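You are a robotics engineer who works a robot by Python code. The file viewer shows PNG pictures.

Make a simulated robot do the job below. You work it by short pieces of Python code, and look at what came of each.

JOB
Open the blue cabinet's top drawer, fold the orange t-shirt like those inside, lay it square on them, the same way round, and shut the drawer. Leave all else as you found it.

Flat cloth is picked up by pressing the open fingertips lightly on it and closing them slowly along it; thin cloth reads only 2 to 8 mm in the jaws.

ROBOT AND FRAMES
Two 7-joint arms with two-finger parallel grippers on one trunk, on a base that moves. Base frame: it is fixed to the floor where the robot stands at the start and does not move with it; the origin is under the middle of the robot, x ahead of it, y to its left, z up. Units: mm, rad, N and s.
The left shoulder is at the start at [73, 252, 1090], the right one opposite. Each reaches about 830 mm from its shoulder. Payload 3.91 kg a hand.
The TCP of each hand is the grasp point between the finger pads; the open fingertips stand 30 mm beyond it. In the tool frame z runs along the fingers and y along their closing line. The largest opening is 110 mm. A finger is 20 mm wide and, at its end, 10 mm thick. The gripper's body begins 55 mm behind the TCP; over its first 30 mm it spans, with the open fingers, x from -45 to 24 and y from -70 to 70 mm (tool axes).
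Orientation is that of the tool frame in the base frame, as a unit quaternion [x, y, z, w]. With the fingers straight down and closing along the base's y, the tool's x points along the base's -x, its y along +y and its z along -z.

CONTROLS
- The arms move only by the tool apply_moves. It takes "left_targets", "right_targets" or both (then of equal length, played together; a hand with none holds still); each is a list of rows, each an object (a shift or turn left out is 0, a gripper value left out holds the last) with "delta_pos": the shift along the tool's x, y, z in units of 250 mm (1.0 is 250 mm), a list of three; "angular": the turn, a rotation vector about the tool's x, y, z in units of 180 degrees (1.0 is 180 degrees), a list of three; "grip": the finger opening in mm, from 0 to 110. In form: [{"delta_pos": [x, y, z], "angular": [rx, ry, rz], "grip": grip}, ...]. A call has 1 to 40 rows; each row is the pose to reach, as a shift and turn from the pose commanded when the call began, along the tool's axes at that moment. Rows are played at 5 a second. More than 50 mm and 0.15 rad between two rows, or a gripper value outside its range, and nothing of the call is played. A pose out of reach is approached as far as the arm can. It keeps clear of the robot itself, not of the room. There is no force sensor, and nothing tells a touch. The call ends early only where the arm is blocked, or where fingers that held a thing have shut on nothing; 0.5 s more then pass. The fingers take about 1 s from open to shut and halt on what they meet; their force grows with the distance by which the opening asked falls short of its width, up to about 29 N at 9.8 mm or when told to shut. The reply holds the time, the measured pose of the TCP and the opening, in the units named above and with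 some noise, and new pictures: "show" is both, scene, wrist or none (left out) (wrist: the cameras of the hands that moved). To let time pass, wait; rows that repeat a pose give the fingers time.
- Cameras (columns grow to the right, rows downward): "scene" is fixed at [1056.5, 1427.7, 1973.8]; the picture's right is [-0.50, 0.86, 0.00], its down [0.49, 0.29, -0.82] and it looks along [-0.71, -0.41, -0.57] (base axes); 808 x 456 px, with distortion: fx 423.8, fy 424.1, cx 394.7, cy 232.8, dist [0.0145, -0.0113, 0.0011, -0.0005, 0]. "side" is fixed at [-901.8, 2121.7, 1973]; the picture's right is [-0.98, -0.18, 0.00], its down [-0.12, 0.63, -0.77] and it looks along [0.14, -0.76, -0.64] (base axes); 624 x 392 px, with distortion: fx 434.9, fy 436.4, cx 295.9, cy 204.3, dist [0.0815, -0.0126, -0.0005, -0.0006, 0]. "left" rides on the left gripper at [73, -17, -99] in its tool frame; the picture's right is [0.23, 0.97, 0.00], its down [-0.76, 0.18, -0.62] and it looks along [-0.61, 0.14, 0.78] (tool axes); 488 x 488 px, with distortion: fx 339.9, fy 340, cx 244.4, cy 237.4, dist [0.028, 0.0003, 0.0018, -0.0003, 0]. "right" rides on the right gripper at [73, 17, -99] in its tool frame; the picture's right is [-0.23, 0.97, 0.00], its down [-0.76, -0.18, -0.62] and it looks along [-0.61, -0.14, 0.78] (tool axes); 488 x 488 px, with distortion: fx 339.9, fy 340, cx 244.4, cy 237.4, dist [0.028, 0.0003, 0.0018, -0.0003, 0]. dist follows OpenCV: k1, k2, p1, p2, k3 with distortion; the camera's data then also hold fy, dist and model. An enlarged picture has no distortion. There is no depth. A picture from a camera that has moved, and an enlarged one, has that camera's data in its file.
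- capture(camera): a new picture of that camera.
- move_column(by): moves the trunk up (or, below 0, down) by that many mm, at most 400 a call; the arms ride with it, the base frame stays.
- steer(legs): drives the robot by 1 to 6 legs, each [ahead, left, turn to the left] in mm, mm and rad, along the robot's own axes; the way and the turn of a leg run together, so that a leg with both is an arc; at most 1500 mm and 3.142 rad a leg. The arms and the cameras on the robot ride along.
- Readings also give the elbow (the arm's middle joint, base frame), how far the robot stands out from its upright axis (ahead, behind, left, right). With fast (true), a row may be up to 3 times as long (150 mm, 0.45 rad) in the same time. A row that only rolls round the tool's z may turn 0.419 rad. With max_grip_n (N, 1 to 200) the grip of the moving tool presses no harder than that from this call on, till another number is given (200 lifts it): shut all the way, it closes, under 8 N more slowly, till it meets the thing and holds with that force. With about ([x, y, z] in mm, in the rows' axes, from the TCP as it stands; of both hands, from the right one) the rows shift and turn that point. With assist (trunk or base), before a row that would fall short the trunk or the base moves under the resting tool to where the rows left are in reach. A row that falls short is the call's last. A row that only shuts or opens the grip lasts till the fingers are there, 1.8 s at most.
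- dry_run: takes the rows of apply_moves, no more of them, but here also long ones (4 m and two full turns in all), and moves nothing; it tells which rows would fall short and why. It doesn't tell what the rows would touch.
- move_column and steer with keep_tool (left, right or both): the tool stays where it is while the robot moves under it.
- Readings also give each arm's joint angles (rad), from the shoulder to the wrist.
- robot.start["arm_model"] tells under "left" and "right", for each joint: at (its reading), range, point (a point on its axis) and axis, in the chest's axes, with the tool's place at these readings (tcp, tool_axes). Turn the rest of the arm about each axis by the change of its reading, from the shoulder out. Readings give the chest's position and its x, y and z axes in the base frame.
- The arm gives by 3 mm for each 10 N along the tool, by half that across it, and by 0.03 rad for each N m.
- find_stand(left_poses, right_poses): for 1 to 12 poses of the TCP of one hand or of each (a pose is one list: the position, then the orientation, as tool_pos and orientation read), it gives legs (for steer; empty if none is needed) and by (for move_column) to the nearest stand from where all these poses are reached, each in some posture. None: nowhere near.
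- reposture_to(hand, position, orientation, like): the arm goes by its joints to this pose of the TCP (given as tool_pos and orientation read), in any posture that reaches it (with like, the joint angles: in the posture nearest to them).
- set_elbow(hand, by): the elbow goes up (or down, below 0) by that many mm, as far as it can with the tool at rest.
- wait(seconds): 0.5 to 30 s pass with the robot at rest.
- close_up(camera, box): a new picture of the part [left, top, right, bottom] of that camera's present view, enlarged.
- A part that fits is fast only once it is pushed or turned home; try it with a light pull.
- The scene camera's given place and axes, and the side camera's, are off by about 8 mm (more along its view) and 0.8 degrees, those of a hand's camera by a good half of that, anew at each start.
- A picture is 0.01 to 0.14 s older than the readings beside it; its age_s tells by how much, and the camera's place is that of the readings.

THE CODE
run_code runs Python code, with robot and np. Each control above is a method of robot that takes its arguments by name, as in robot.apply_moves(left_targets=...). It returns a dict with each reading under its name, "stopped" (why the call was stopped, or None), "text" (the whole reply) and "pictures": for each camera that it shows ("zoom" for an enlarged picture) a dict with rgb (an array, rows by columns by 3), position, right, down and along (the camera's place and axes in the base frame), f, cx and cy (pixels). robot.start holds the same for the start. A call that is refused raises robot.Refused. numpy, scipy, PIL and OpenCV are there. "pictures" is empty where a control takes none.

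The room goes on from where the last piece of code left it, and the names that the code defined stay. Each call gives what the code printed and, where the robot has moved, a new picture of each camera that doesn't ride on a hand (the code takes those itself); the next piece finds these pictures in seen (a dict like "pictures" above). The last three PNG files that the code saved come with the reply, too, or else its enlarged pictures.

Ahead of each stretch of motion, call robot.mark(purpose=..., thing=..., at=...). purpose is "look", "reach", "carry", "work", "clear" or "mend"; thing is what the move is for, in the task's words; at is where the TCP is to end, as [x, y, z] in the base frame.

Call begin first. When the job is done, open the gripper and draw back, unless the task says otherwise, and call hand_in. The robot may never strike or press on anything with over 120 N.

Request:
begin()

```text
The code runs in /workdir/runs/start0.
time_s: 0.0
left_tool_pos: [422.6, 389.9, 988.9]
left_orientation: [0.002, 1.0, 0.002, 0.003]
left_width: 110.1
left_joint angles: [2.496, 1.328, -1.735, 2.046, 1.747, -1.717, 0.719]
left_elbow: [175.0, 568.2, 1127.0]
right_tool_pos: [294.1, -48.6, 982.4]
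right_orientation: [-0.003, 1.0, -0.003, -0.001]
right_width: 110.1
right_joint angles: [2.215, 0.347, -1.361, 2.316, 1.82, -1.682, 1.986]
right_elbow: [393.1, -337.8, 1131.9]
trunk travel left (down, up): [-354.0, 160.0]
robot x, y, heading: [0.8, 2.0, 0.001]
stands out: [480.0, 300.0, 640.0, 410.0]
chest position: [55.2, -0.1, 1100.1]
chest axes: [[0.8619, 0.0, -0.5071], [0.0, 1.0, 0.0], [0.5071, 0.0, 0.8619]]
at 0 s; pictures: scene, side
```

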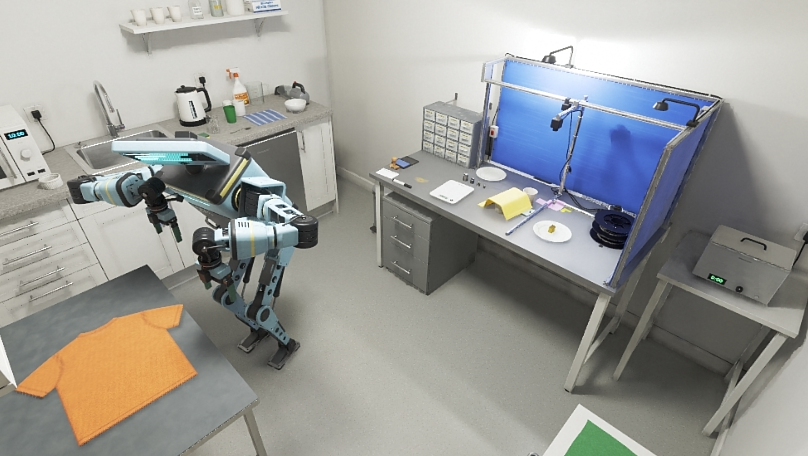

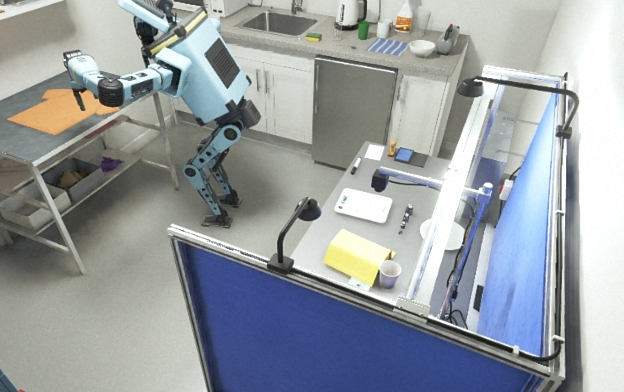

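```python
from PIL import Image
import json
print(robot.start.keys())
print(robot.start['arm_model'])
def save(p,name): Image.fromarray(np.asarray(p['rgb']).astype(np.uint8)).save(name)
pl=robot.capture(camera='left'); pr=robot.capture(camera='right')
print(pl['text'])
L0=pl['pictures']['left']; R0=pr['pictures']['right']
print({k:v for k,v in L0.items() if k!='rgb'})
save(L0,'l0.png'); save(R0,'r0.png')
S0=robot.start['pictures']['scene']; D0=robot.start['pictures']['side']
print({k:v for k,v in S0.items() if k!='rgb'})
print({k:v for k,v in D0.items() if k!='rgb'})
```

```text
dict_keys(['stopped', 'text', 'time_s', 'left_tool_pos', 'left_orientation', 'left_width', 'left_joint angles', 'left_elbow', 'right_tool_pos', 'right_orientation', 'right_width', 'right_joint angles', 'right_elbow', 'trunk travel left (down, up)', 'robot x, y, heading', 'stands out', 'chest position', 'chest axes', 'pictures', 'arm_model'])
{'left': {'at': [2.4953, 1.32802, -1.73416, 2.04553, 1.7476, -1.71828, 0.71908], 'range': [[-1.15192, 2.96706], [-0.40143, 2.56563], [-2.56563, 2.56563], [0.03491, 2.51327], [-2.86234, 2.86234], [-2.00713, 2.00713], [-3.00197, 3.00197]], 'point': [[20.0, 182.0, 0.0], [20.0, 252.0, 0.0], [34.4, 348.9, 19.2], [89.4, 567.9, 83.9], [158.2, 526.2, 147.8], [275.6, 389.5, 253.3], [303.9, 389.6, 206.1]], 'axis': [[0.0, -1.0, 0.0], [-0.7984, 0.0, 0.6022], [-0.1447, -0.9707, -0.1919], [0.6927, 0.0391, -0.7202], [-0.5623, 0.6547, -0.5052], [-0.5665, -0.75, -0.3413], [-0.5133, -0.0029, 0.8582]], 'slides': [False, False, False, False, False, False, False], 'tcp': [373.2, 390.0, 90.3], 'tool_axes': [[-0.8582, 0.0036, -0.5133], [0.0016, 1.0, 0.0043], [0.5133, 0.0029, -0.8582]]}, 'right': {'at': [2.2143, 0.34697, -1.36223, 2.31588, 1.82003, -1.6818, 1.98653], 'range': [[-1.15192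, 2.96706], [-0.40143, 2.56563], [-2.56563, 2.56563], [0.03491, 2.51327], [-2.86234, 2.86234], [-2.00713, 2.00713], [-3.00197, 3.00197]], 'point': [[20.0, -182.0, 0.0], [20.0, -252.0, 0.0], [95.1, -286.0, 56.3], [274.6, -337.6, 198.7], [254.2, -237.2, 207.4], [169.5, -47.8, 183.5], [197.3, -48.1, 136.1]], 'axis': [[0.0, -1.0, 0.0], [0.5999, 0.0, -0.8], [0.7523, -0.3401, 0.5642], [-0.6433, -0.1947, 0.7405], [-0.4058, 0.9068, -0.1141], [0.7879, 0.4103, 0.4592], [0.5053, -0.0046, -0.8629]], 'slides': [False, False, False, False, False, False, False], 'tcp': [265.5, -48.7, 19.6], 'tool_axes': [[-0.8629, -0.007, -0.5053], [-0.0038, 1.0, -0.0075], [0.5053, -0.0046, -0.8629]]}}
taken
{'position': array([ 349.6,  372.7, 1087.4]), 'right': array([-0.2236,  0.9746,  0.0034]), 'down': array([0.7586, 0.1719, 0.6285]), 'along': array([ 0.6119,  0.1432, -0.7778]), 'f': 339.9, 'cx': 244.4, 'cy': 237.4, 'fy': 340.0, 'dist': array([ 0.028 ,  0.0003,  0.0018, -0.0003,  0.    ]), 'model': 'radial', 'age_s': 0.043}
{'position': array([1056.5, 1427.7, 1973.8]), 'right': array([-0.5021,  0.8648,  0.    ]), 'down': array([ 0.4928,  0.2861, -0.8217]), 'along': array([-0.7107, -0.4126, -0.5699]), 'f': 423.8, 'cx': 394.7, 'cy': 232.8, 'fy': 424.1, 'dist': array([ 0.0145, -0.0113,  0.0011, -0.0005,  0.    ]), 'model': 'radial', 'age_s': 0.03}
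{'position': array([-901.8, 2121.7, 1973. ]), 'right': array([-0.9835, -0.181 ,  0.    ]), 'down': array([-0.1158,  0.6294, -0.7684]), 'along': array([ 0.1391, -0.7557, -0.64  ]), 'f': 434.9, 'cx': 295.9, 'cy': 204.3, 'fy': 436.4, 'dist': array([ 0.0815, -0.0126, -0.0005, -0.0006,  0.    ]), 'model': 'radial', 'age_s': 0.019}
at 0 s; pictures: l0.png, r0.png
```

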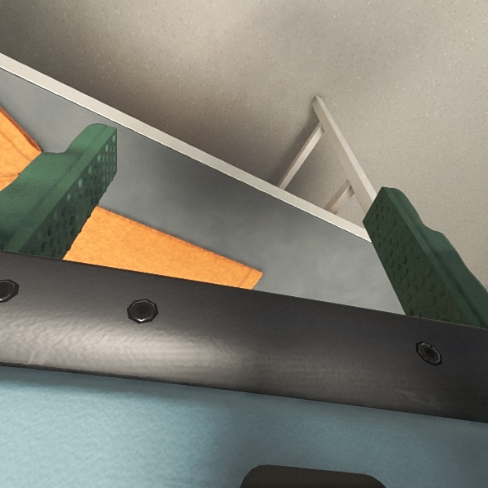

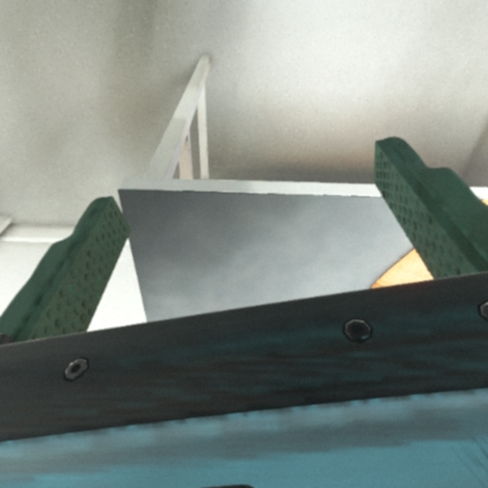

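```python
a=robot.close_up(camera='scene',box=[0,230,300,456]); save(a['pictures']['zoom'],'a.png'); Z1=a['pictures']['zoom']
b=robot.close_up(camera='side',box=[0,0,240,200]); save(b['pictures']['zoom'],'b.png'); Z2=b['pictures']['zoom']
c=robot.close_up(camera='side',box=[0,180,240,392]); save(c['pictures']['zoom'],'c.png')
for z in (Z1,Z2): print(z['rgb'].shape,{k:v for k,v in z.items() if k!='rgb'})
```

```text
(455, 808, 3) {'position': array([1056.5, 1427.7, 1973.8]), 'right': array([-0.5021,  0.8648,  0.    ]), 'down': array([ 0.4928,  0.2861, -0.8217]), 'along': array([-0.7107, -0.4126, -0.5699]), 'f': 857.8, 'cx': 843.6, 'cy': 6.2, 'age_s': 0.03}
(388, 624, 3) {'position': array([-901.8, 2121.7, 1973. ]), 'right': array([-0.9835, -0.181 ,  0.    ]), 'down': array([-0.1158,  0.6294, -0.7684]), 'along': array([ 0.1391, -0.7557, -0.64  ]), 'f': 862.8, 'cx': 638.5, 'cy': 396.3, 'age_s': 0.019}
at 0 s; pictures: a.png, b.png, c.png
```

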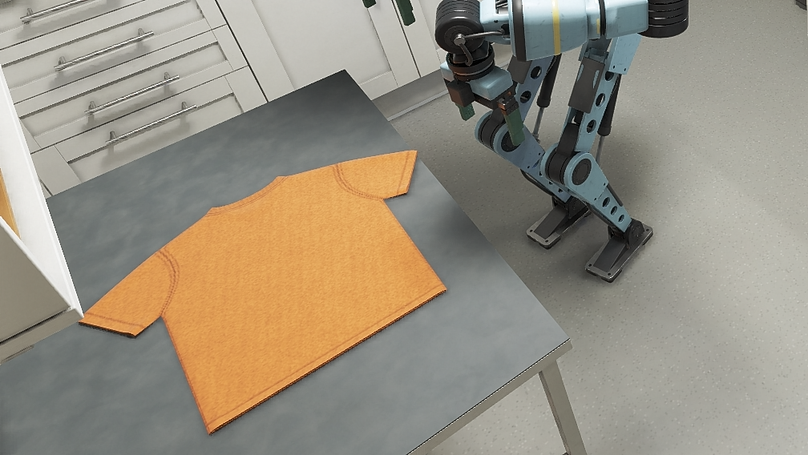

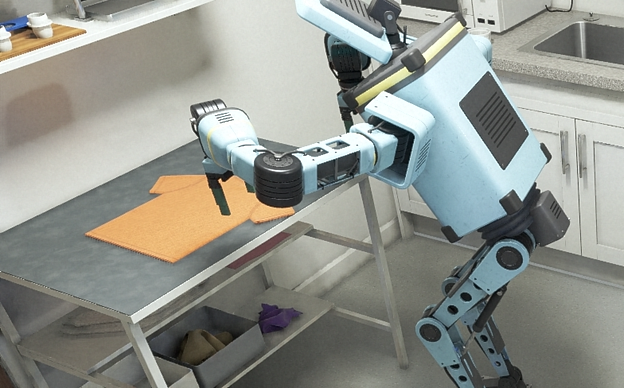

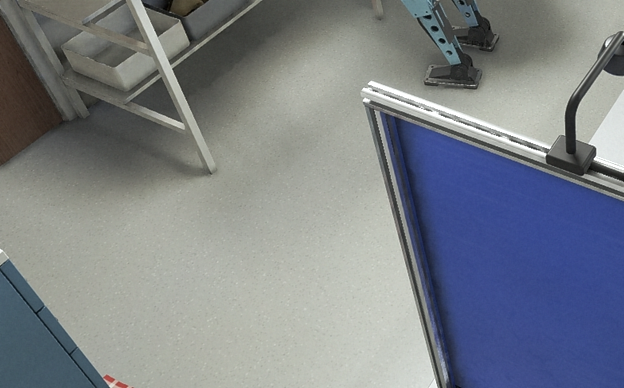

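```python
import cv2
from scipy.spatial.transform import Rotation as Rot
def ray(p,u,v):
    fy=p.get('fy',p['f'])
    if 'dist' in p and p['dist'] is not None:
        K=np.array([[p['f'],0,p['cx']],[0,fy,p['cy']],[0,0,1.]])
        x,y=cv2.undistortPoints(np.array([[[u,v]]],float),K,np.array(p['dist'],float))[0,0]
    else: x,y=(u-p['cx'])/p['f'],(v-p['cy'])/fy
    d=x*np.array(p['right'])+y*np.array(p['down'])+np.array(p['along'])
    return np.array(p['position'],float),d/np.linalg.norm(d)
def onz(p,u,v,z):
    o,d=ray(p,u,v); return o+d*(z-o[2])/d[2]
def proj(p,X):
    X=np.array(X,float)-p['position']; c=np.array([X@p['right'],X@p['down'],X@p['along']])
    x,y=c[0]/c[2],c[1]/c[2]
    if 'dist' in p and p['dist'] is not None:
        k1,k2,p1,p2,k3=p['dist']; r2=x*x+y*y; s=1+k1*r2+k2*r2*r2+k3*r2**3
        x,y=x*s+2*p1*x*y+p2*(r2+2*x*x),y*s+p1*(r2+2*y*y)+2*p2*x*y
    return np.array([p['f']*x+p['cx'],p.get('fy',p['f'])*y+p['cy']])
def tri(obs):
    A=np.zeros((3,3));b=np.zeros(3);rs=[]
    for p,u,v in obs:
        o,d=ray(p,u,v);M=np.eye(3)-np.outer(d,d);A+=M;b+=M@o;rs.append((M,o))
    X=np.linalg.solve(A,b);return X,[round(float(np.linalg.norm(M@(X-o))),1) for M,o in rs]
np.set_printoptions(precision=1,suppress=True)
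a=robot.close_up(camera='scene',box=[500,360,700,456]); save(a['pictures']['zoom'],'a.png'); Z3=a['pictures']['zoom']
b=robot.close_up(camera='side',box=[0,280,120,392]); save(b['pictures']['zoom'],'b.png'); Z4=b['pictures']['zoom']
print('table corner',tri([(Z1,571,340),(Z2,131,316)]))
print('table corner2',tri([(Z1,345,70),(Z2,366,171)]))
print('hem',tri([(Z1,446,290),(Z2,173,262)]),tri([(Z1,210,433),(Z2,85,235)]))
for z in (600,700,800,900,1000): print(z,onz(S0,579,404,z),onz(S0,543,455,z),onz(S0,655,455,z),onz(D0,2,320,z))
```

```text
table corner (array([586.9, 674.9, 811.1]), [0.1, 0.1])
table corner2 (array([ 369.4, -177.4,  820.8]), [16.7, 16.7])
hem (array([624.8, 442.5, 818.4]), [1.1, 1.1]) (array([945. , 354. , 815.9]), [1.3, 1.3])
600 [ -58.4 1545.2  600. ] [ 190.8 1479.8  600. ] [   8.3 1792.7  600. ] [ 328.9 1339.1  600. ]
700 [  22.8 1536.7  700. ] [ 253.8 1476.   700. ] [  84.6 1766.1  700. ] [ 239.3 1396.1  700. ]
800 [ 103.9 1528.1  800. ] [ 316.8 1472.2  800. ] [ 160.9 1739.5  800. ] [ 149.7 1453.1  800. ]
900 [ 185.1 1519.6  900. ] [ 379.8 1468.4  900. ] [ 237.2 1713.   900. ] [  60.  1510.1  900. ]
1000 [ 266.2 1511.  1000. ] [ 442.9 1464.6 1000. ] [ 313.5 1686.4 1000. ] [ -29.6 1567.1 1000. ]
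at 0 s; pictures: a.png, b.png
```

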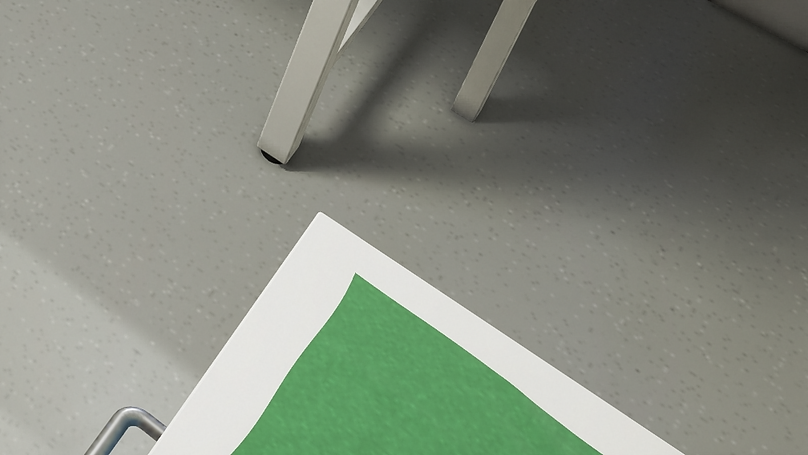

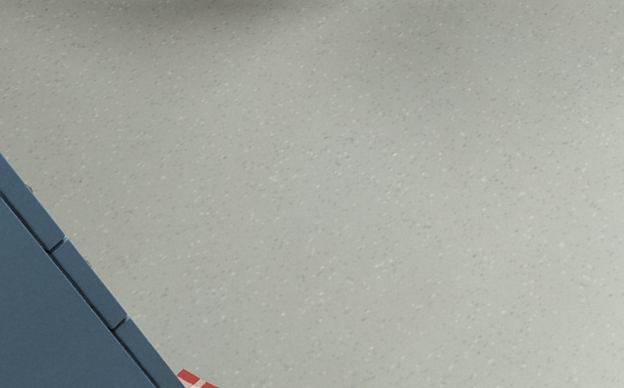

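```python
b=robot.close_up(camera='side',box=[0,290,110,392]); Z4=b['pictures']['zoom']
b=robot.close_up(camera='side',box=[0,270,60,392]); save(b['pictures']['zoom'],'b.png'); Z5=b['pictures']['zoom']
a=robot.close_up(camera='scene',box=[510,390,640,456]); save(a['pictures']['zoom'],'a.png'); Z6=a['pictures']['zoom']
im=Image.fromarray(D0['rgb']).crop((0,290,100,392)).resize((800,816),Image.BICUBIC); im.save('c.png')
for z in (Z4,Z5,Z6): print(z['rgb'].shape,{k:v for k,v in z.items() if k in('f','cx','cy')})
```

```text
(388, 624, 3) {'f': 1694.2, 'cx': 1220.4, 'cy': -321.7}
(388, 624, 3) {'f': 1436.3, 'cx': 1063.2, 'cy': -209.2}
(455, 808, 3) {'f': 2645.6, 'cx': -717.2, 'cy': -952.5}
at 0 s; pictures: b.png, a.png, c.png
```

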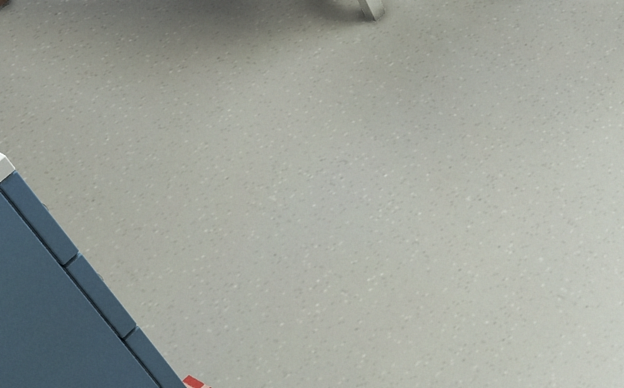

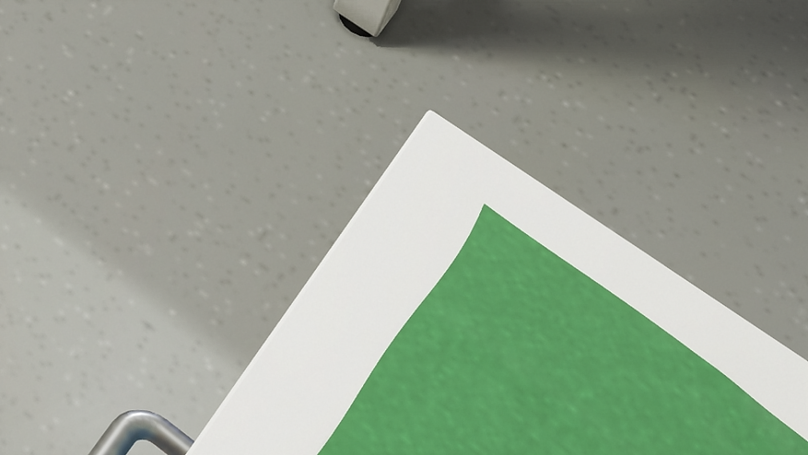

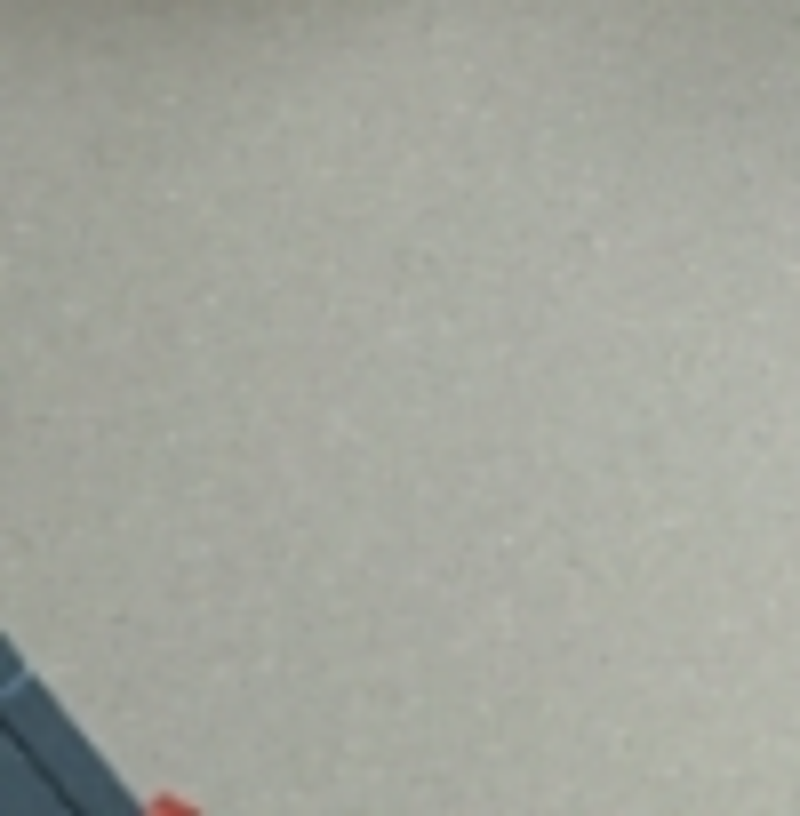

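```python
X,e=tri([(Z6,430,110),(Z5,3,154)]);print(X,e)
zc=X[2]
A=onz(Z6,430,110,zc);B=onz(Z6,188,454,zc);C=onz(Z6,807,361,zc)
print(A,B,C,np.degrees(np.arctan2(*(B-A)[1::-1])),np.degrees(np.arctan2(*(C-A)[1::-1])))
# vertical edge of drawer fronts in side view
for uv in [(16,171),(79,254),(136,326),(184,387)]:
    o,d=ray(Z5,*uv); t=((X[:2]-o[:2])@d[:2])/(d[:2]@d[:2]); print(uv,o+t*d)
for z in (650,700,750): print('handle',z,onz(Z6,135,420,z),onz(Z6,100,455,z),onz(Z6,185,449,z))
print('red',onz(Z5,190,378,0))
print('table',onz(Z1,571,340,812),onz(Z1,345,70,812),onz(Z1,410,454,812),onz(Z1,48,198,812))
a=robot.close_up(camera='scene',box=[0,290,215,456]); save(a['pictures']['zoom'],'a.png'); ZS=a['pictures']['zoom']
b=robot.close_up(camera='side',box=[0,70,130,150]); save(b['pictures']['zoom'],'b.png'); ZD=b['pictures']['zoom']
```

```text
[ 179.8 1521.5  893.2] [1.0, 1.0]
[ 179.3 1520.5  893.2] [ 390.5 1465.7  893.2] [ 221.8 1679.3  893.2] -14.555297136177455 75.00408900754323
(16, 171) [ 180.3 1522.5  867.4]
(79, 254) [ 180.8 1523.4  733.9]
(136, 326) [ 180.6 1522.9  601.1]
(184, 387) [ 180.4 1522.6  475.6]
handle 650 [ 236.9 1446.8  650. ] [ 263.  1436.6  650. ] [ 238.8 1472.3  650. ]
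handle 700 [ 267.8 1446.1  700. ] [ 293.  1436.2  700. ] [ 269.7 1470.6  700. ]
handle 750 [ 298.8 1445.4  750. ] [ 323.  1435.9  750. ] [ 300.6 1468.9  750. ]
red [ 524.3 1318.7    0. ]
table [587.2 675.4 812. ] [ 352.8 -218.3  812. ] [824.3 613.1 812. ] [ 848.7 -346.3  812. ]
at 0 s; pictures: a.png, b.png
```

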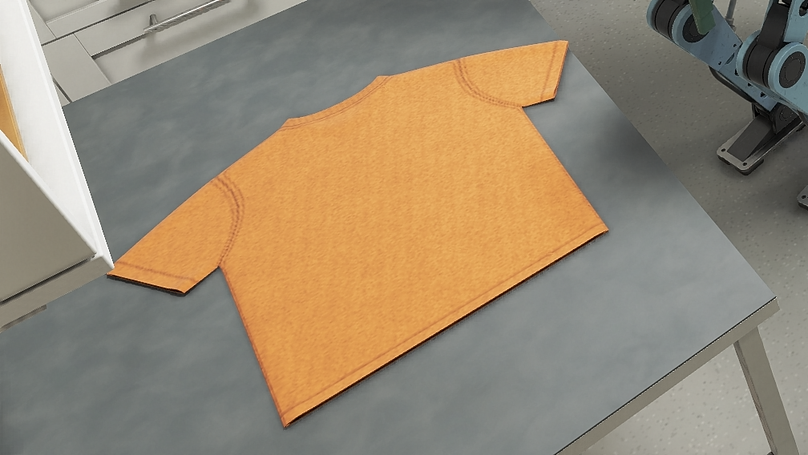

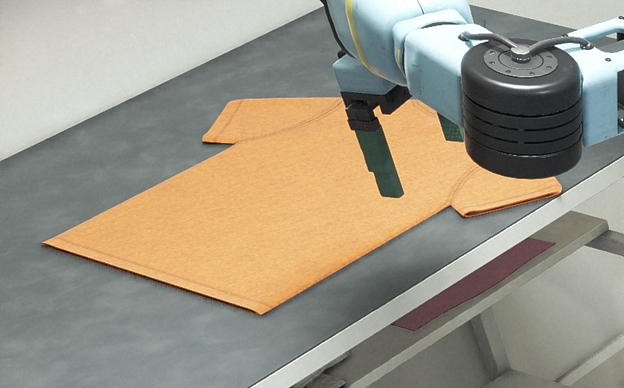

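```python
TH=np.radians(-14.7)
U=np.array([np.cos(TH),np.sin(TH),0]);V=np.array([-np.sin(TH),np.cos(TH),0]);W=np.array([0,0,1.])
RM=np.stack([U,V,W],1)
def room(X): return np.array(X,float)@RM
def base(u,v,z): return RM@np.array([u,v,z],float)
def projN(p,X):
    X=X-p['position']; cx_=X@p['right'];cy_=X@p['down'];cz=X@p['along']
    x=cx_/cz;y=cy_/cz
    if 'dist' in p and p['dist'] is not None:
        k1,k2,p1,p2,k3=p['dist']; r2=x*x+y*y; s=1+k1*r2+k2*r2*r2+k3*r2**3
        x,y=x*s+2*p1*x*y+p2*(r2+2*x*x),y*s+p1*(r2+2*y*y)+2*p2*x*y
    u=p['f']*x+p['cx'];v=p.get('fy',p['f'])*y+p['cy']
    u=np.where(cz>0,u,-99);return u,v
def ortho(p,z,u0,u1,v0,v1,s=1.0,grid=50,name=None):
    # picture: up = +u, left = +v
    us=np.arange(u1,u0,-1/s);vs=np.arange(v1,v0,-1/s)
    VV,UU=np.meshgrid(vs,us)
    X=UU[...,None]*U+VV[...,None]*V+z*W
    mu,mv=projN(p,X)
    im=cv2.remap(np.ascontiguousarray(p['rgb']).astype(np.uint8),mu.astype(np.float32),mv.astype(np.float32),cv2.INTER_CUBIC)
    raw=im.copy()
    if grid:
        ov=im.copy()
        for u in range(int(np.ceil(u0/grid))*grid,int(u1),grid):
            r=int(round((u1-u)*s));cv2.line(ov,(0,r),(im.shape[1],r),(0,255,255),1)
        for v in range(int(np.ceil(v0/grid))*grid,int(v1),grid):
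            c=int(round((v1-v)*s));cv2.line(ov,(c,0),(c,im.shape[0]),(0,255,255),1)
        im=cv2.addWeighted(ov,.3,im,.7,0)
        for u in range(int(np.ceil(u0/grid))*grid,int(u1),grid):
            r=int(round((u1-u)*s));cv2.putText(im,str(u),(2,r-2),0,.4,(255,0,0),1)
        for v in range(int(np.ceil(v0/grid))*grid,int(v1),grid):
            c=int(round((v1-v)*s));cv2.putText(im,str(v),(c+2,12),0,.4,(255,0,0),1)
    if name: Image.fromarray(im).save(name)
    return raw
ortho(ZS,816,350,1050,-150,850,name='a.png');ortho(ZD,816,350,1050,-150,850,name='b.png')
for n,uv in dict(hemN=(608,231),hemF=(284,423),pitN=(522,107),pitF=(220,265),slN1=(569,41),slN2=(554,98),slF2=(185,290),slF1=(108,273),nkN=(377,76),nkF=(290,119),shN=(460,58),shF=(220,174)).items(): print(n,room(onz(ZS,*uv,817)))
print('cab',room(X),'handle',room(onz(Z6,135,420,800)),room(onz(Z6,100,455,800)),room(onz(Z6,185,449,800)))
print('red',room(onz(Z5,190,378,0)))
print('table',room(onz(Z1,571,340,812)),room(onz(Z1,345,70,812)))
print('shelf',[room(onz(ZS,113,268,z)) for z in (1200,1300,1400,1500)],[room(onz(Z2,0,68,z)) for z in (1200,1300,1400,1500)],[room(onz(Z2,200,0,z)) for z in (1200,1300,1400,1500)])
print('desk legs',room(onz(S0,569,390,0)),room(onz(S0,380,266,0)),room(onz(S0,428,294,0)))
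```

```text
hemN [491.4 584.6 817. ]
hemF [824.8 577.  817. ]
pitN [485.8 316.2 817. ]
pitF [824.6 315.  817. ]
slN1 [390.8 238.4 817. ]
slN2 [449.6 330.2 817. ]
slF2 [860.3 325.  817. ]
slF1 [916.9 237.  817. ]
nkN [601.8 120.8 817. ]
nkF [706.2 123.8 817. ]
shN [510.3 164.9 817. ]
shF [792.4 163.3 817. ]
cab [-212.2 1517.3  893.2] handle [ -47.6 1481.1  800. ] [ -22.9 1478.1  800. ] [ -51.7 1503.3  800. ]
red [ 172.5 1408.6    0. ]
table [396.6 802.3 812. ] [ 396.7 -121.6  812. ]
shelf [array([ 828.2,  701.9, 1200. ]), array([ 806.4,  824.3, 1300. ]), array([ 784.6,  946.7, 1400. ]), array([ 762.9, 1069.1, 1500. ])] [array([1034.7,  485. , 1200. ]), array([ 718.4,  658.2, 1300. ]), array([ 402. ,  831.3, 1400. ]), array([  85.7, 1004.4, 1500. ])] [array([1043.2, -185.4, 1200. ]), array([ 725.7,   74.5, 1300. ]), array([ 408.3,  334.4, 1400. ]), array([  90.8,  594.2, 1500. ])]
desk legs [-974.2 1331.3    0. ] [-979.5 -133.     0. ] [-1003.    313.4     0. ]
at 0 s; pictures: a.png, b.png
```

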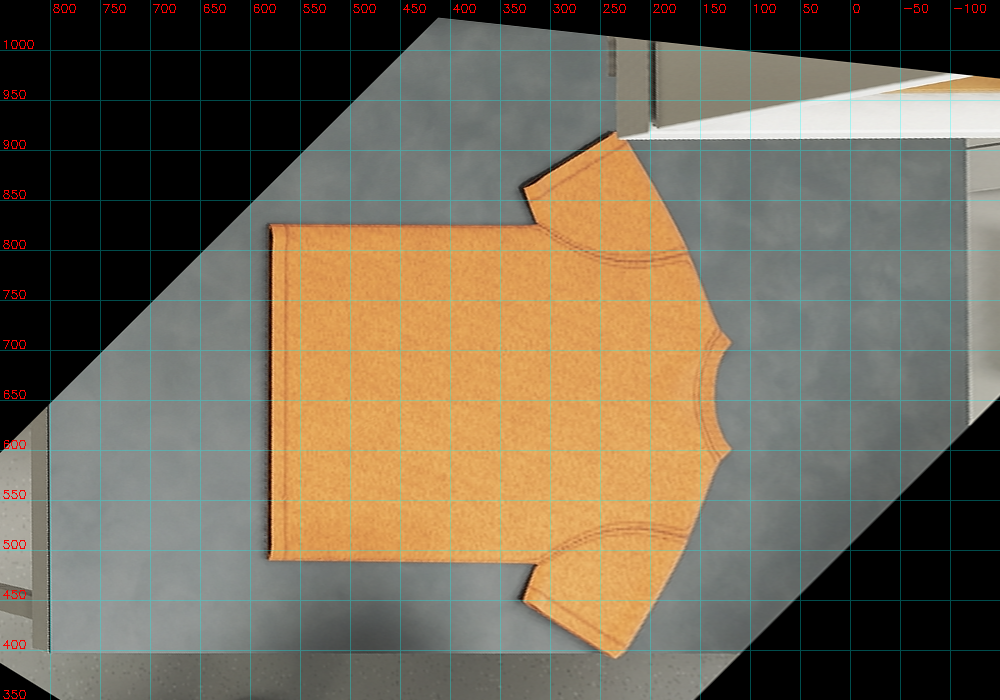

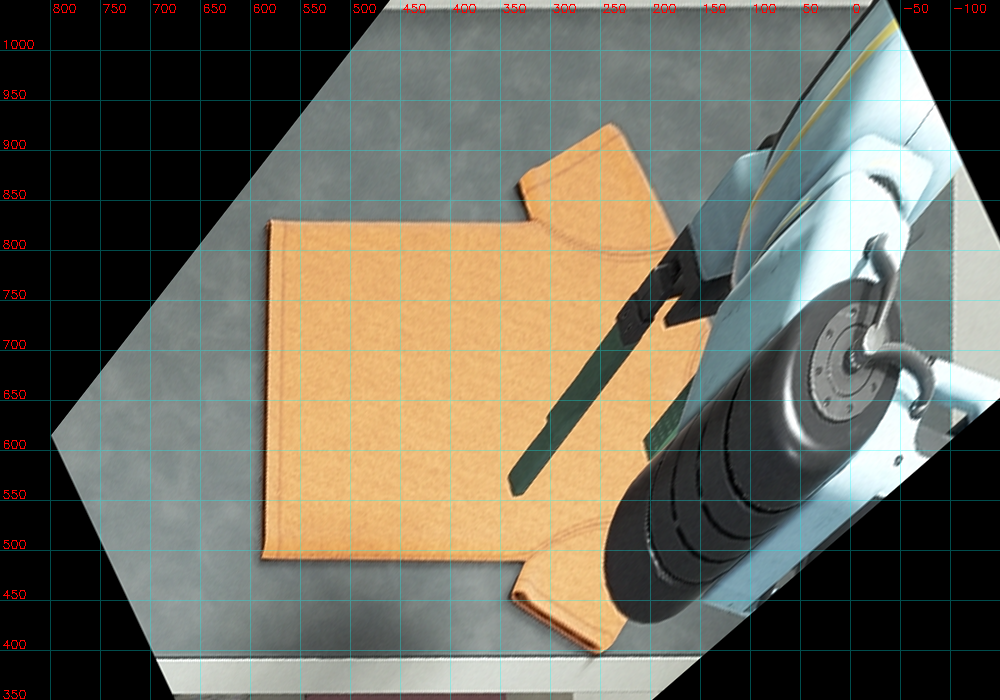

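```python
from scipy.spatial.transform import Slerp
print('handle tri',[ (room(t[0]),t[1]) for t in [tri([(Z6,125,412),(Z5,46,206)])]])
ST={'r':robot.start}
CMD={}
def sync(r,hands=('left','right')):
    ST['r']=r
    for h in hands: CMD[h]=(np.array(r[h+'_tool_pos'],float),Rot.from_quat(r[h+'_orientation']))
sync(robot.start)
def Rr(z,x=None,y=None):
    # orientation from tool axes given in room coords
    z=np.array(z,float);z/=np.linalg.norm(z)
    if x is not None:
        x=np.array(x,float);x=x-z*(x@z);x/=np.linalg.norm(x);y=np.cross(z,x)
    else:
        y=np.array(y,float);y=y-z*(y@z);y/=np.linalg.norm(y);x=np.cross(y,z)
    return Rot.from_matrix(RM@np.stack([x,y,z],1))
def rep(r):
    s='t=%.1f stopped=%s'%(r['time_s'],r['stopped'])
    x,y,h=r['robot x, y, heading']; s+=' robot(room)=%s hd=%.1f chest=%s travel=%s'%(room([x,y,0])[:2],np.degrees(h-TH),room(r['chest position']),r['trunk travel left (down, up)'])
    for hd in('left','right'):
        M=RM.T@Rot.from_quat(r[hd+'_orientation']).as_matrix()
        s+='\n %s %s w=%.1f z=%s x=%s elbow=%s q=%s'%(hd,room(r[hd+'_tool_pos']),r[hd+'_width'],np.round(M[:,2],2).tolist(),np.round(M[:,0],2).tolist(),room(r[hd+'_elbow']),np.round(r[hd+'_joint angles'],2).tolist())
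    print(s)
def torows(h,poses,start=None):
    p0,R0_=start or CMD[h];rows=[]
    for p,R,g in poses:
        d={'delta_pos':(R0_.inv().apply(p-p0)/250).tolist(),'angular':((R0_.inv()*R).as_rotvec()/np.pi).tolist()}
        if g is not None:d['grip']=float(g)
        rows.append(d)
    return rows
def play(left=None,right=None,**kw):
    n=len(left if left is not None else right);r=None
    for i in range(0,n,40):
        a={}
        if left is not None:a['left_targets']=torows('left',left[i:i+40])
        if right is not None:a['right_targets']=torows('right',right[i:i+40])
        r=robot.apply_moves(**a,**kw);ST['r']=r
        if r['stopped']:
            print('STOPPED',r['text']);sync(r,[h for h,l in(('left',left),('right',right)) if l is not None]);break
        for h,l in(('left',left),('right',right)):
            if l is not None:CMD[h]=l[i:i+40][-1][:2]
    rep(r);return r
def dry(left=None,right=None):
    a={}
    def sub(l):
        if len(l)<=40:return l
        return [l[int(round(i))] for i in np.linspace(0,len(l)-1,40)]
    if left is not None:a['left_targets']=torows('left',sub(left))
    if right is not None:a['right_targets']=torows('right',sub(right))
    r=robot.dry_run(**a);print('DRY:',r['text']);return r
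def bez(P,t):
    P=[np.array(p,float) for p in P]
    while len(P)>1:P=[(1-t)*a+t*b for a,b in zip(P[:-1],P[1:])]
    return P[0]
def curve(p0,R0_,ctrl,R1=None,g0=None,g1=None,rfrac=1.0,Rmid=None):
    # ctrl: room-frame control points (last = end). returns f(t)
    P=[p0]+[base(*c) for c in ctrl];R1=R0_ if R1 is None else R1
    sl=Slerp([0,1],Rot.concatenate([R0_,R1])) if Rmid is None else Slerp([0,.5,1],Rot.concatenate([R0_,Rmid,R1]))
    def f(t):
        s=min(1,t/rfrac)
        g=None if g1 is None else (g1 if g0 is None else g0+(g1-g0)*s)
        return bez(P,t),sl(s),g
    return f
def sample(fs,step=42,ang=.135,ease=True):
    # common timing for one or two curves
    ts=np.linspace(0,1,401);c=np.zeros(400)
    for f in fs:
        Q=[f(t) for t in ts]
        d=np.array([max(np.linalg.norm(b[0]-a[0])/step,(a[1].inv()*b[1]).magnitude()/ang) for a,b in zip(Q[:-1],Q[1:])])
        c=np.maximum(c,d)
    c=np.r_[0,np.cumsum(c+1e-9)];n=max(1,int(np.ceil(c[-1]+(0.9 if ease and c[-1]>1.5 else 0))))
    w=np.ones(n)
    if ease and n>2:w[0]=.6;w[-1]=.5
    tt=np.interp(np.cumsum(w)/w.sum()*c[-1],c,ts)
    return [[f(t) for t in tt] for f in fs]
def path(h,ctrl,R1=None,g1=None,g0=None,start=None,step=42,ang=.135,**k):
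    p0,R0_=(start or CMD[h])[:2]
    return sample([curve(p0,R0_,ctrl,R1,g0,g1,**k)],step,ang)[0]
def pose7(p,R): return list(map(float,p))+list(map(float,R.as_quat()))
def leg_to(u,v,hd,frm=None):
    x,y,h=frm or ST['r']['robot x, y, heading'];T=base(u,v,0)[:2]-[x,y];th=(np.radians(hd)+TH-h+np.pi)%(2*np.pi)-np.pi
    c,s=np.cos(h),np.sin(h);d=np.array([c*T[0]+s*T[1],-s*T[0]+c*T[1]])
    if abs(th)>1e-4:
        a,b=np.sin(th)/th,(1-np.cos(th))/th;d=np.linalg.solve([[a,-b],[b,a]],d)
    return [float(d[0]),float(d[1]),float(th)]
RH=Rr([0,1,-.2],x=[-1,0,0])
print(robot.find_stand(left_poses=[pose7(base(35,v,800),RH) for v in (1480,1300,1150)]))
rep(robot.start)
```

```text
handle tri [(array([-102.2, 1475.4,  705.6]), [13.2, 13.2])]
{'stopped': None, 'text': 'legs: [[75.0, 600.0, 0.0]]\nby: 0.0', 'legs': [[75.0, 600.0, 0.0]], 'by': 0.0, 'pictures': {}}
t=0.0 stopped=None robot(room)=[0.3 2.1] hd=14.8 chest=[  53.4   13.9 1100.1] travel=[-354.0, 160.0]
 left [309.8 484.4 988.9] w=110.1 z=[0.0, 0.01, -1.0] x=[-0.97, -0.25, -0.01] elbow=[  25.1  594.  1127. ] q=[2.5, 1.33, -1.74, 2.05, 1.75, -1.72, 0.72]
 right [296.8  27.6 982.4] w=110.1 z=[-0.0, -0.01, -1.0] x=[-0.97, -0.26, 0.0] elbow=[ 466.  -227.  1131.9] q=[2.22, 0.35, -1.36, 2.32, 1.82, -1.68, 1.99]
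at 0 s; pictures: scene, side
```

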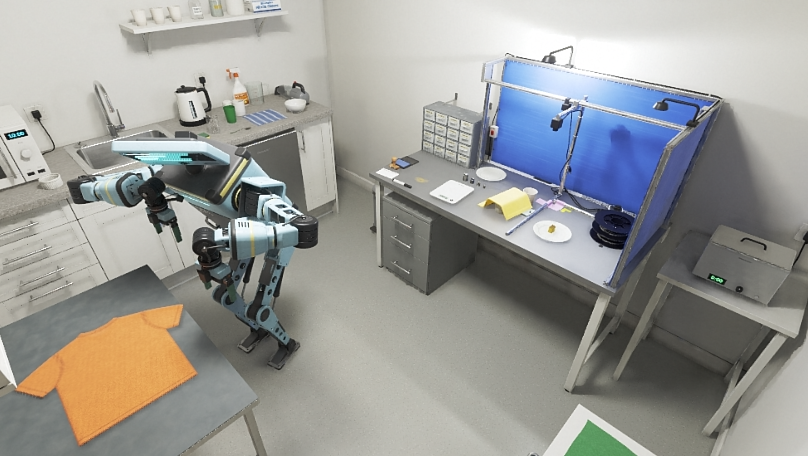

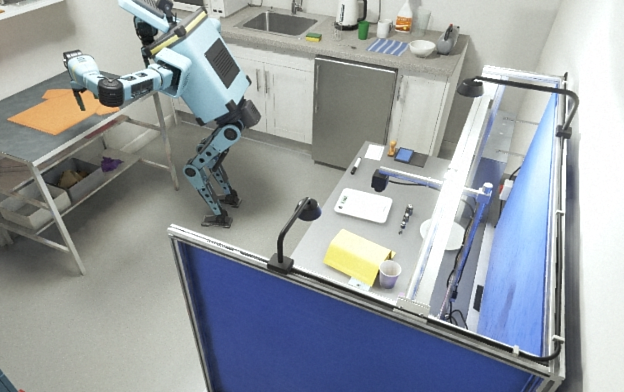

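```python
from scipy.optimize import least_squares
AM=robot.start['arm_model']
def fk(h,q):
    m=AM[h];R=np.eye(3);t=np.zeros(3);pts=[]
    for i in range(7):
        p=np.array(m['point'][i]);a=np.array(m['axis'][i]);pts.append(R@p+t)
        Ri=Rot.from_rotvec(a/np.linalg.norm(a)*(q[i]-m['at'][i])).as_matrix()
        t=t+R@(p-Ri@p);R=R@Ri
    return R@np.array(m['tcp'])+t,R@np.array(m['tool_axes']).T,np.array(pts)
def chest_at(u,v,hd,r=None,dz=0):
    r=r or ST['r'];x,y,h=r['robot x, y, heading']
    C=np.array(r['chest position'])-[x,y,0];A=np.array(r['chest axes']).T
    Rz=Rot.from_euler('z',np.radians(hd)+TH-h).as_matrix()
    return Rz@C+base(u,v,dz),Rz@A
def ik(h,p,R,ch,q0,wq=0.5):
    C,A=ch;pt=A.T@(p-C);Rt=A.T@R.as_matrix();rg=np.array(AM[h]['range']);q0=np.clip(q0,rg[:,0]+.031,rg[:,1]-.031)
    def f(q):
        P,M,_=fk(h,q);return np.r_[P-pt,300*Rot.from_matrix(Rt.T@M).as_rotvec(),wq*(q-q0)]
    s=least_squares(f,q0,bounds=(rg[:,0]+.03,rg[:,1]-.03),max_nfev=60)
    return s.x,np.linalg.norm(s.fun[:6]),room(C+A@fk(h,s.x)[2][3])
def chk(h,poses,ch,q0=None,every=1,verbose=True):
    q=np.array(ST['r'][h+'_joint angles']) if q0 is None else q0;worst=0
    for i,P in enumerate(poses):
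        q,e,el=ik(h,P[0],P[1],ch,q);worst=max(worst,e)
        if verbose and (i%every==0 or i==len(poses)-1):print(i,room(P[0]),'err %.1f'%e,np.round(q,2).tolist(),'elb',el)
    return q,worst
print(np.linalg.norm(np.diff(np.array(AM['left']['point'])[[1,3,5,6]],axis=0),axis=1))
for su,sv in((100,780),):
  for xs in (-1,1):
    print(su,sv,xs)
    RH=Rr([0,1,-.27],x=[xs,0,0])
    st=(base(su-388,sv+422,989),Rr([0,0,-1],x=[0,-1,0]))
    P=path('left',[(-100,1300,900),(35,1330,830)],RH,start=st)
    P+=[(base(35,v,800),RH,None) for v in (1480,1400,1300,1200,1130)]
    chk('left',P,chest_at(su,sv,90),every=2)
```

```text
[334.1 308.5  55. ]
100 780 -1
0 [-273.1 1209.7  982. ] err 0.0 [2.48, 1.29, -1.74, 2.08, 1.7, -1.69, 0.73] elb [-461.1  966.6 1130.1]
2 [-224.8 1233.7  958.9] err 0.0 [2.43, 1.15, -1.78, 2.17, 1.49, -1.6, 0.78] elb [-440.7 1009.4 1137.5]
4 [-178.4 1255.4  936.5] err 0.0 [2.38, 0.98, -1.83, 2.23, 1.26, -1.56, 0.83] elb [-410.8 1054.5 1140.1]
6 [-133.8 1274.7  914.8] err 0.0 [2.33, 0.82, -1.9, 2.24, 1.01, -1.57, 0.87] elb [-372.6 1096.5 1136.5]
8 [ -91.  1291.6  893.8] err 0.0 [2.28, 0.65, -1.99, 2.22, 0.77, -1.59, 0.88] elb [-329.3 1131.1 1127.9]
10 [ -50.2 1306.1  873.4] err 0.0 [2.24, 0.49, -2.09, 2.17, 0.54, -1.61, 0.86] elb [-284.5 1156.5 1116.4]
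12 [ -11.2 1318.2  853.7] err 0.0 [2.2, 0.35, -2.2, 2.09, 0.34, -1.62, 0.82] elb [-240.7 1173.1 1104. ]
14 [  26.  1327.9  834.7] err 0.0 [2.17, 0.22, -2.31, 1.99, 0.15, -1.61, 0.78] elb [-199.4 1182.3 1091.2]
16 [  35. 1480.  800.] err 0.0 [2.06, 0.11, -2.32, 1.34, 0.09, -1.11, 0.71] elb [-165.8 1183.8 1054.9]
18 [  35. 1300.  800.] err 0.0 [2.06, 0.17, -2.36, 1.98, 0.04, -1.7, 0.78] elb [-185.3 1182.3 1055.4]
20 [  35. 1130.  800.] err 0.0 [1.23, 0.41, -1.87, 2.3, -0.77, -1.98, -0.0] elb [-255.7 1049.9  842.5]
100 780 1
0 [-273.1 1209.7  982. ] err 0.0 [2.48, 1.32, -1.74, 2.06, 1.75, -1.64, 0.8] elb [-464.5  958.2 1126.4]
2 [-224.8 1233.7  958.9] err 0.0 [2.41, 1.29, -1.75, 2.12, 1.67, -1.38, 1.07] elb [-460.8  969.8 1121.8]
4 [-178.4 1255.4  936.5] err 0.0 [2.33, 1.24, -1.76, 2.2, 1.47, -1.14, 1.4] elb [-454.8  986.1 1114.7]
6 [-133.8 1274.7  914.8] err 0.0 [2.21, 1.16, -1.76, 2.26, 1.13, -0.98, 1.84] elb [-443.3 1011.3 1101.3]
8 [ -91.  1291.6  893.8] err 0.0 [2.03, 1.04, -1.72, 2.29, 0.7, -0.99, 2.32] elb [-422.3 1044.5 1072. ]
10 [ -50.2 1306.1  873.4] err 0.0 [1.84, 0.89, -1.66, 2.26, 0.3, -1.14, 2.7] elb [-388.3 1077.3 1026.9]
12 [ -11.2 1318.2  853.7] err 0.0 [1.68, 0.7, -1.64, 2.17, -0.02, -1.32, 2.96] elb [-341.1 1101.4  976.7]
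14 [  26.  1327.9  834.7] err 0.0 [1.35, 0.49, -1.39, 2.01, -0.37, -1.43, 2.97] elb [-281.3 1079.   883.1]
16 [  35. 1480.  800.] err 0.0 [1.35, 0.24, -1.16, 1.34, -0.43, -0.97, 2.97] elb [-202.4 1100.9  873.5]
18 [  35. 1300.  800.] err 0.0 [1.08, 0.42, -1.26, 1.98, -0.61, -1.38, 2.92] elb [-258.6 1024.8  825.5]
20 [  35. 1130.  800.] err 0.0 [0.82, 0.45, -1.49, 2.3, -0.99, -1.67, 2.87] elb [-268.   943.8  791.2]
at 0 s; pictures: none, as the robot has not moved
```

```python
robot.mark(purpose='reach',thing="blue cabinet's top drawer handle",at=base(35,1480,800).tolist())
l1=leg_to(20,220,90);print(l1)
r=robot.steer(legs=[l1]);sync(r);rep(r)
x,y,h=r['robot x, y, heading'];pr_=room([x,y,0])
if not r['stopped'] and abs(pr_[0]-20)<60:
    r=robot.steer(legs=[leg_to(50,750,90)]);sync(r);rep(r)
print(r['stands out'])
```

```text
[198.5712493668247, 126.23941929802471, 1.3132329267517306]
t=3.9 stopped=None robot(room)=[ 24.  218.6] hd=89.4 chest=[  23.   272.  1100.1] travel=[-354.0, 160.0]
 left [-364.   642.4  988.6] w=110.1 z=[-0.0, 0.01, -1.0] x=[-0.01, -1.0, -0.01] elbow=[-544.3  395.8 1127. ] q=[2.5, 1.33, -1.74, 2.05, 1.75, -1.72, 0.72]
 right [ 73.6 510.3 982.5] w=110.1 z=[0.01, -0.0, -1.0] x=[-0.0, -1.0, 0.0] elbow=[ 363.   605.9 1132.1] q=[2.22, 0.35, -1.36, 2.32, 1.82, -1.68, 1.99]
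t=7.3 stopped=None robot(room)=[ 48.3 755.5] hd=90.0 chest=[  48.   808.4 1100.1] travel=[-354.0, 160.0]
 left [-342.9 1175.3  988.5] w=110.1 z=[-0.0, 0.01, -1.0] x=[-0.0, -1.0, -0.01] elbow=[-520.1  926.  1127.2] q=[2.5, 1.33, -1.74, 2.05, 1.75, -1.72, 0.72]
 right [  96.2 1047.3  982.1] w=110.1 z=[0.0, -0.0, -1.0] x=[0.01, -1.0, 0.0] elbow=[ 384.5 1146.2 1132.1] q=[2.22, 0.35, -1.36, 2.32, 1.82, -1.68, 1.99]
[480.0, 300.0, 640.0, 410.0]
at 7 s; pictures: scene, side
```

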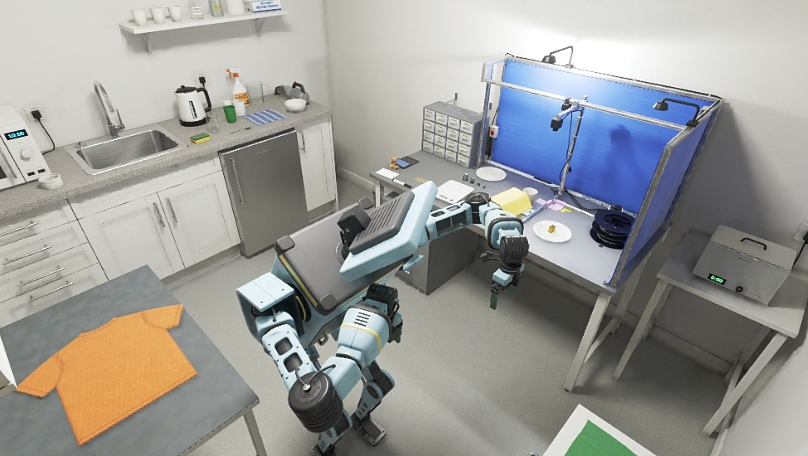

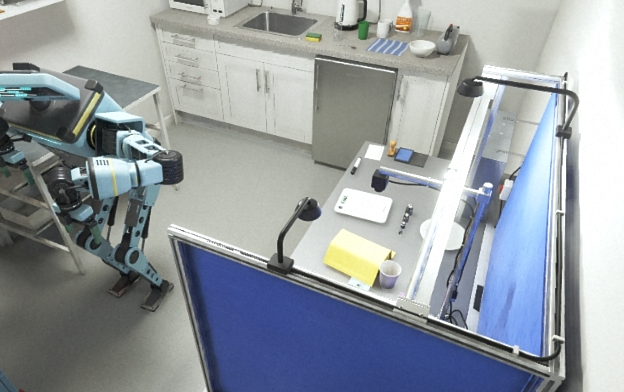

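```python
def down(yaw,tilt=0):
    # fingers down; 'yaw' = room heading (deg) that the camera looks toward; tilt = lean of fingers toward that heading
    f=np.array([np.cos(np.radians(yaw)),np.sin(np.radians(yaw)),0]);t=np.radians(tilt)
    return Rr(f*np.sin(t)+np.array([0,0,-1])*np.cos(t),x=-f*np.cos(t)+np.array([0,0,-1])*np.sin(t))
t20=np.tan(np.radians(20))
RH=Rr([0,1,-t20],x=[-1,0,0])
fl=curve(*CMD['left'],[(-150,1290,920),(20,1350,847)],RH,110,70)
fr=curve(*CMD['right'],[(150,1120,1070),(150,1220,1090)],down(115))
PL,PR=sample([fl,fr]);print(len(PL))
d=dry(PL,PR)
```

```text
15
DRY: every row is in reach
at 7 s; pictures: scene, side
```

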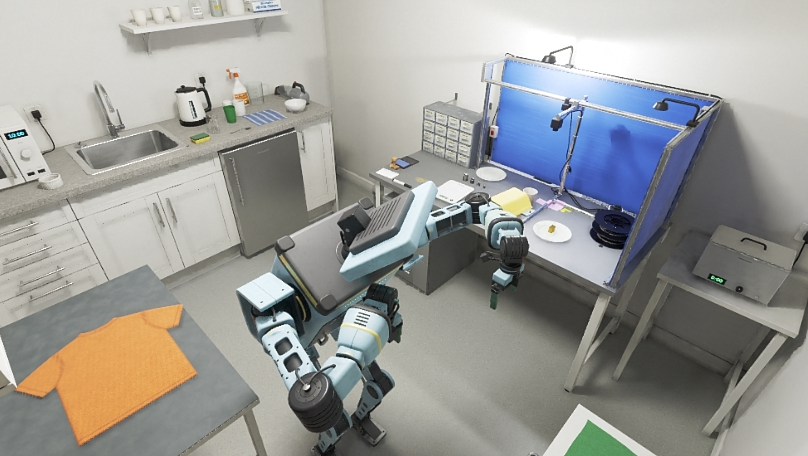

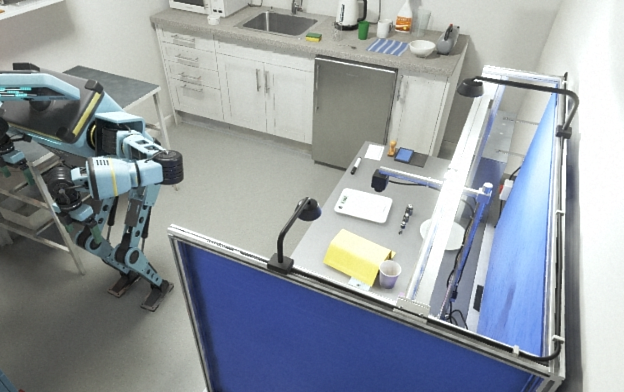

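```python
r=play(PL,PR,show='wrist')
L1=r['pictures']['left'];R1=r['pictures']['right'];save(L1,'l.png');save(R1,'r.png')
```

```text
t=11.0 stopped=None robot(room)=[ 48.3 755.8] hd=90.0 chest=[  47.9  808.2 1099.6] travel=[-354.0, 160.0]
 left [  20.  1349.4  847.8] w=71.0 z=[-0.0, 0.94, -0.34] x=[-1.0, -0.0, 0.0] elbow=[-225.2 1158.9 1099.8] q=[2.19, 0.13, -2.22, 1.78, 0.27, -1.42, 0.63]
 right [ 149.8 1219.  1091. ] w=110.1 z=[0.01, 0.0, -1.0] x=[0.42, -0.91, 0.0] elbow=[ 428.7 1112.2 1203.8] q=[2.47, 0.49, -1.46, 1.73, 1.94, -1.79, 0.87]
at 11 s; pictures: scene, side, l.png, r.png
```

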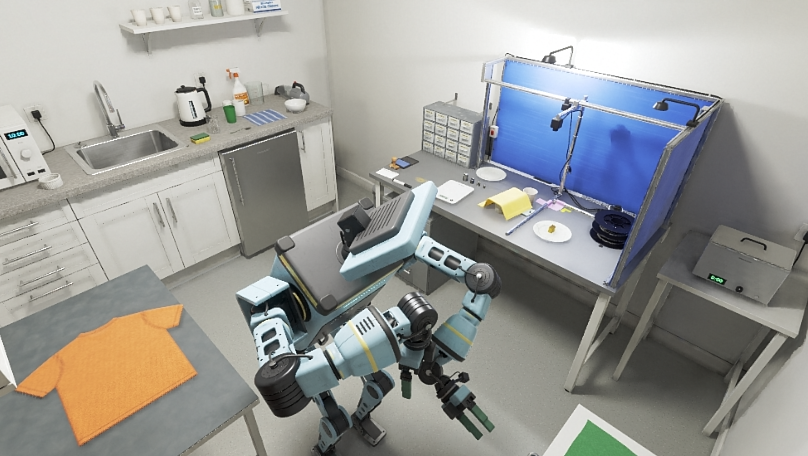

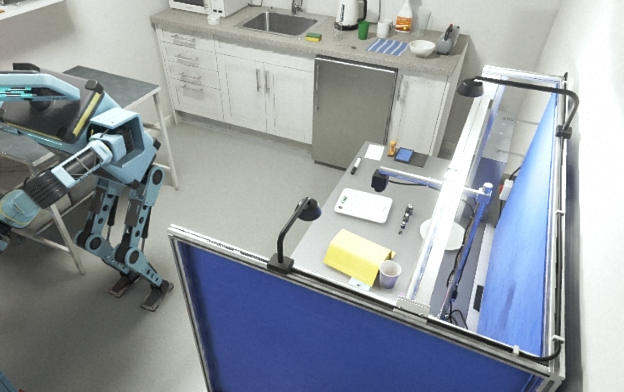

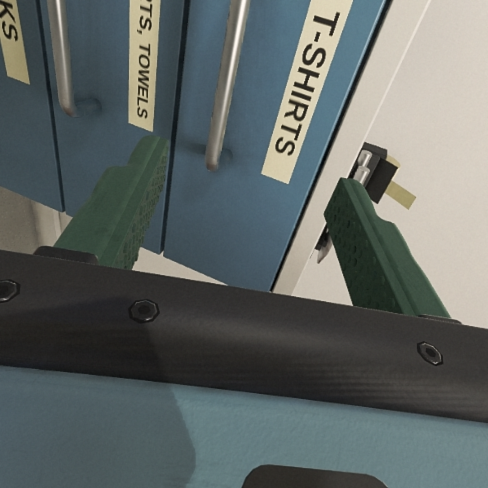

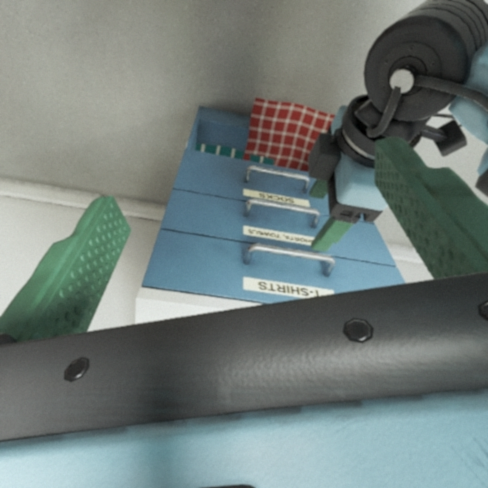

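```python
a=robot.close_up(camera='right',box=[130,80,410,330]); ZR=a['pictures']['zoom'];save(ZR,'a.png')
b=robot.close_up(camera='left',box=[130,0,330,200]); ZL=b['pictures']['zoom'];save(ZL,'b.png')
```

```text
at 11 s; pictures: a.png, b.png
```

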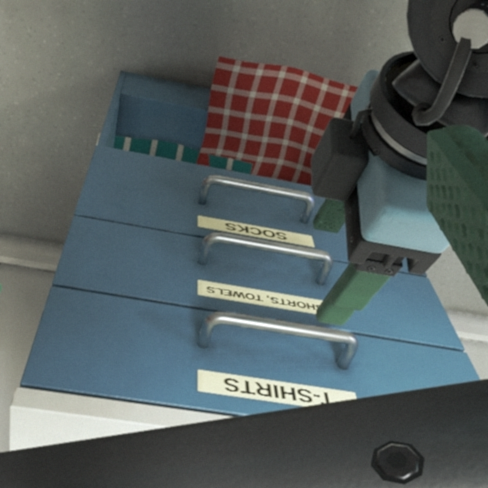

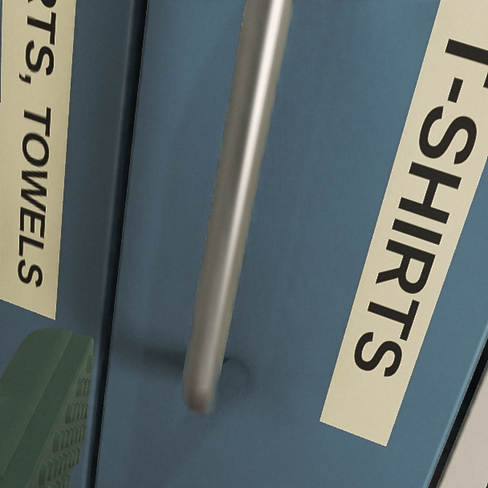

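```python
def T(*o):
    X,e=tri(o);return room(X),e
print('label lower right',T((ZR,198,370),(ZL,320,421)))
print('label upper right',T((ZR,197,391),(ZL,387,446)))
print('label2 upper right',T((ZR,197,295),(ZL,55,319)))
# bar centre line: intersect the two planes
def plane(p,a,b):
    o,d1=ray(p,*a);_,d2=ray(p,*b);n=np.cross(d1,d2);n/=np.linalg.norm(n);return n,n@o
n1,c1=plane(ZR,(225,319),(335,334));n2,c2=plane(ZL,(269,0),(205,360))
for u in (-30,30,90):
    print('bar',room(np.linalg.solve(np.stack([n1,n2,U]),[c1,c2,u])))
def onv(p,a,b,v):
    o,d=ray(p,a,b);return room(o+d*(v-o@V)/(d@V))
print('ends',onv(ZR,207,318,1480),onv(ZR,350,337,1480))
print('drawer',onv(ZR,21,386,1517),onv(ZR,52,286,1517),onv(ZR,464,350,1517),onv(ZR,10,406,1517),onv(ZR,75,215,1517),onv(ZR,98,147,1517))
```

```text
label lower right (array([  86.3, 1520.7,  815.5]), [2.6, 2.6])
label upper right (array([  86.6, 1520.7,  841.2]), [3.1, 3.1])
label2 upper right (array([  87.6, 1524.2,  703.6]), [2.6, 2.6])
bar [ -30.  1477.1  784.9]
bar [  30.  1479.4  784.5]
bar [  90.  1481.6  784. ]
ends [  88.2 1480.   787.9] [ -46.6 1480.   782.3]
drawer [ 231.9 1517.   863.5] [ 232.9 1517.   732.9] [-199.5 1517.   728.2] [ 235.2 1517.   884.8] [ 232.9 1517.   599.5] [ 231.6 1517.   416.5]
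at 11 s; pictures: none, as the robot has not moved
```

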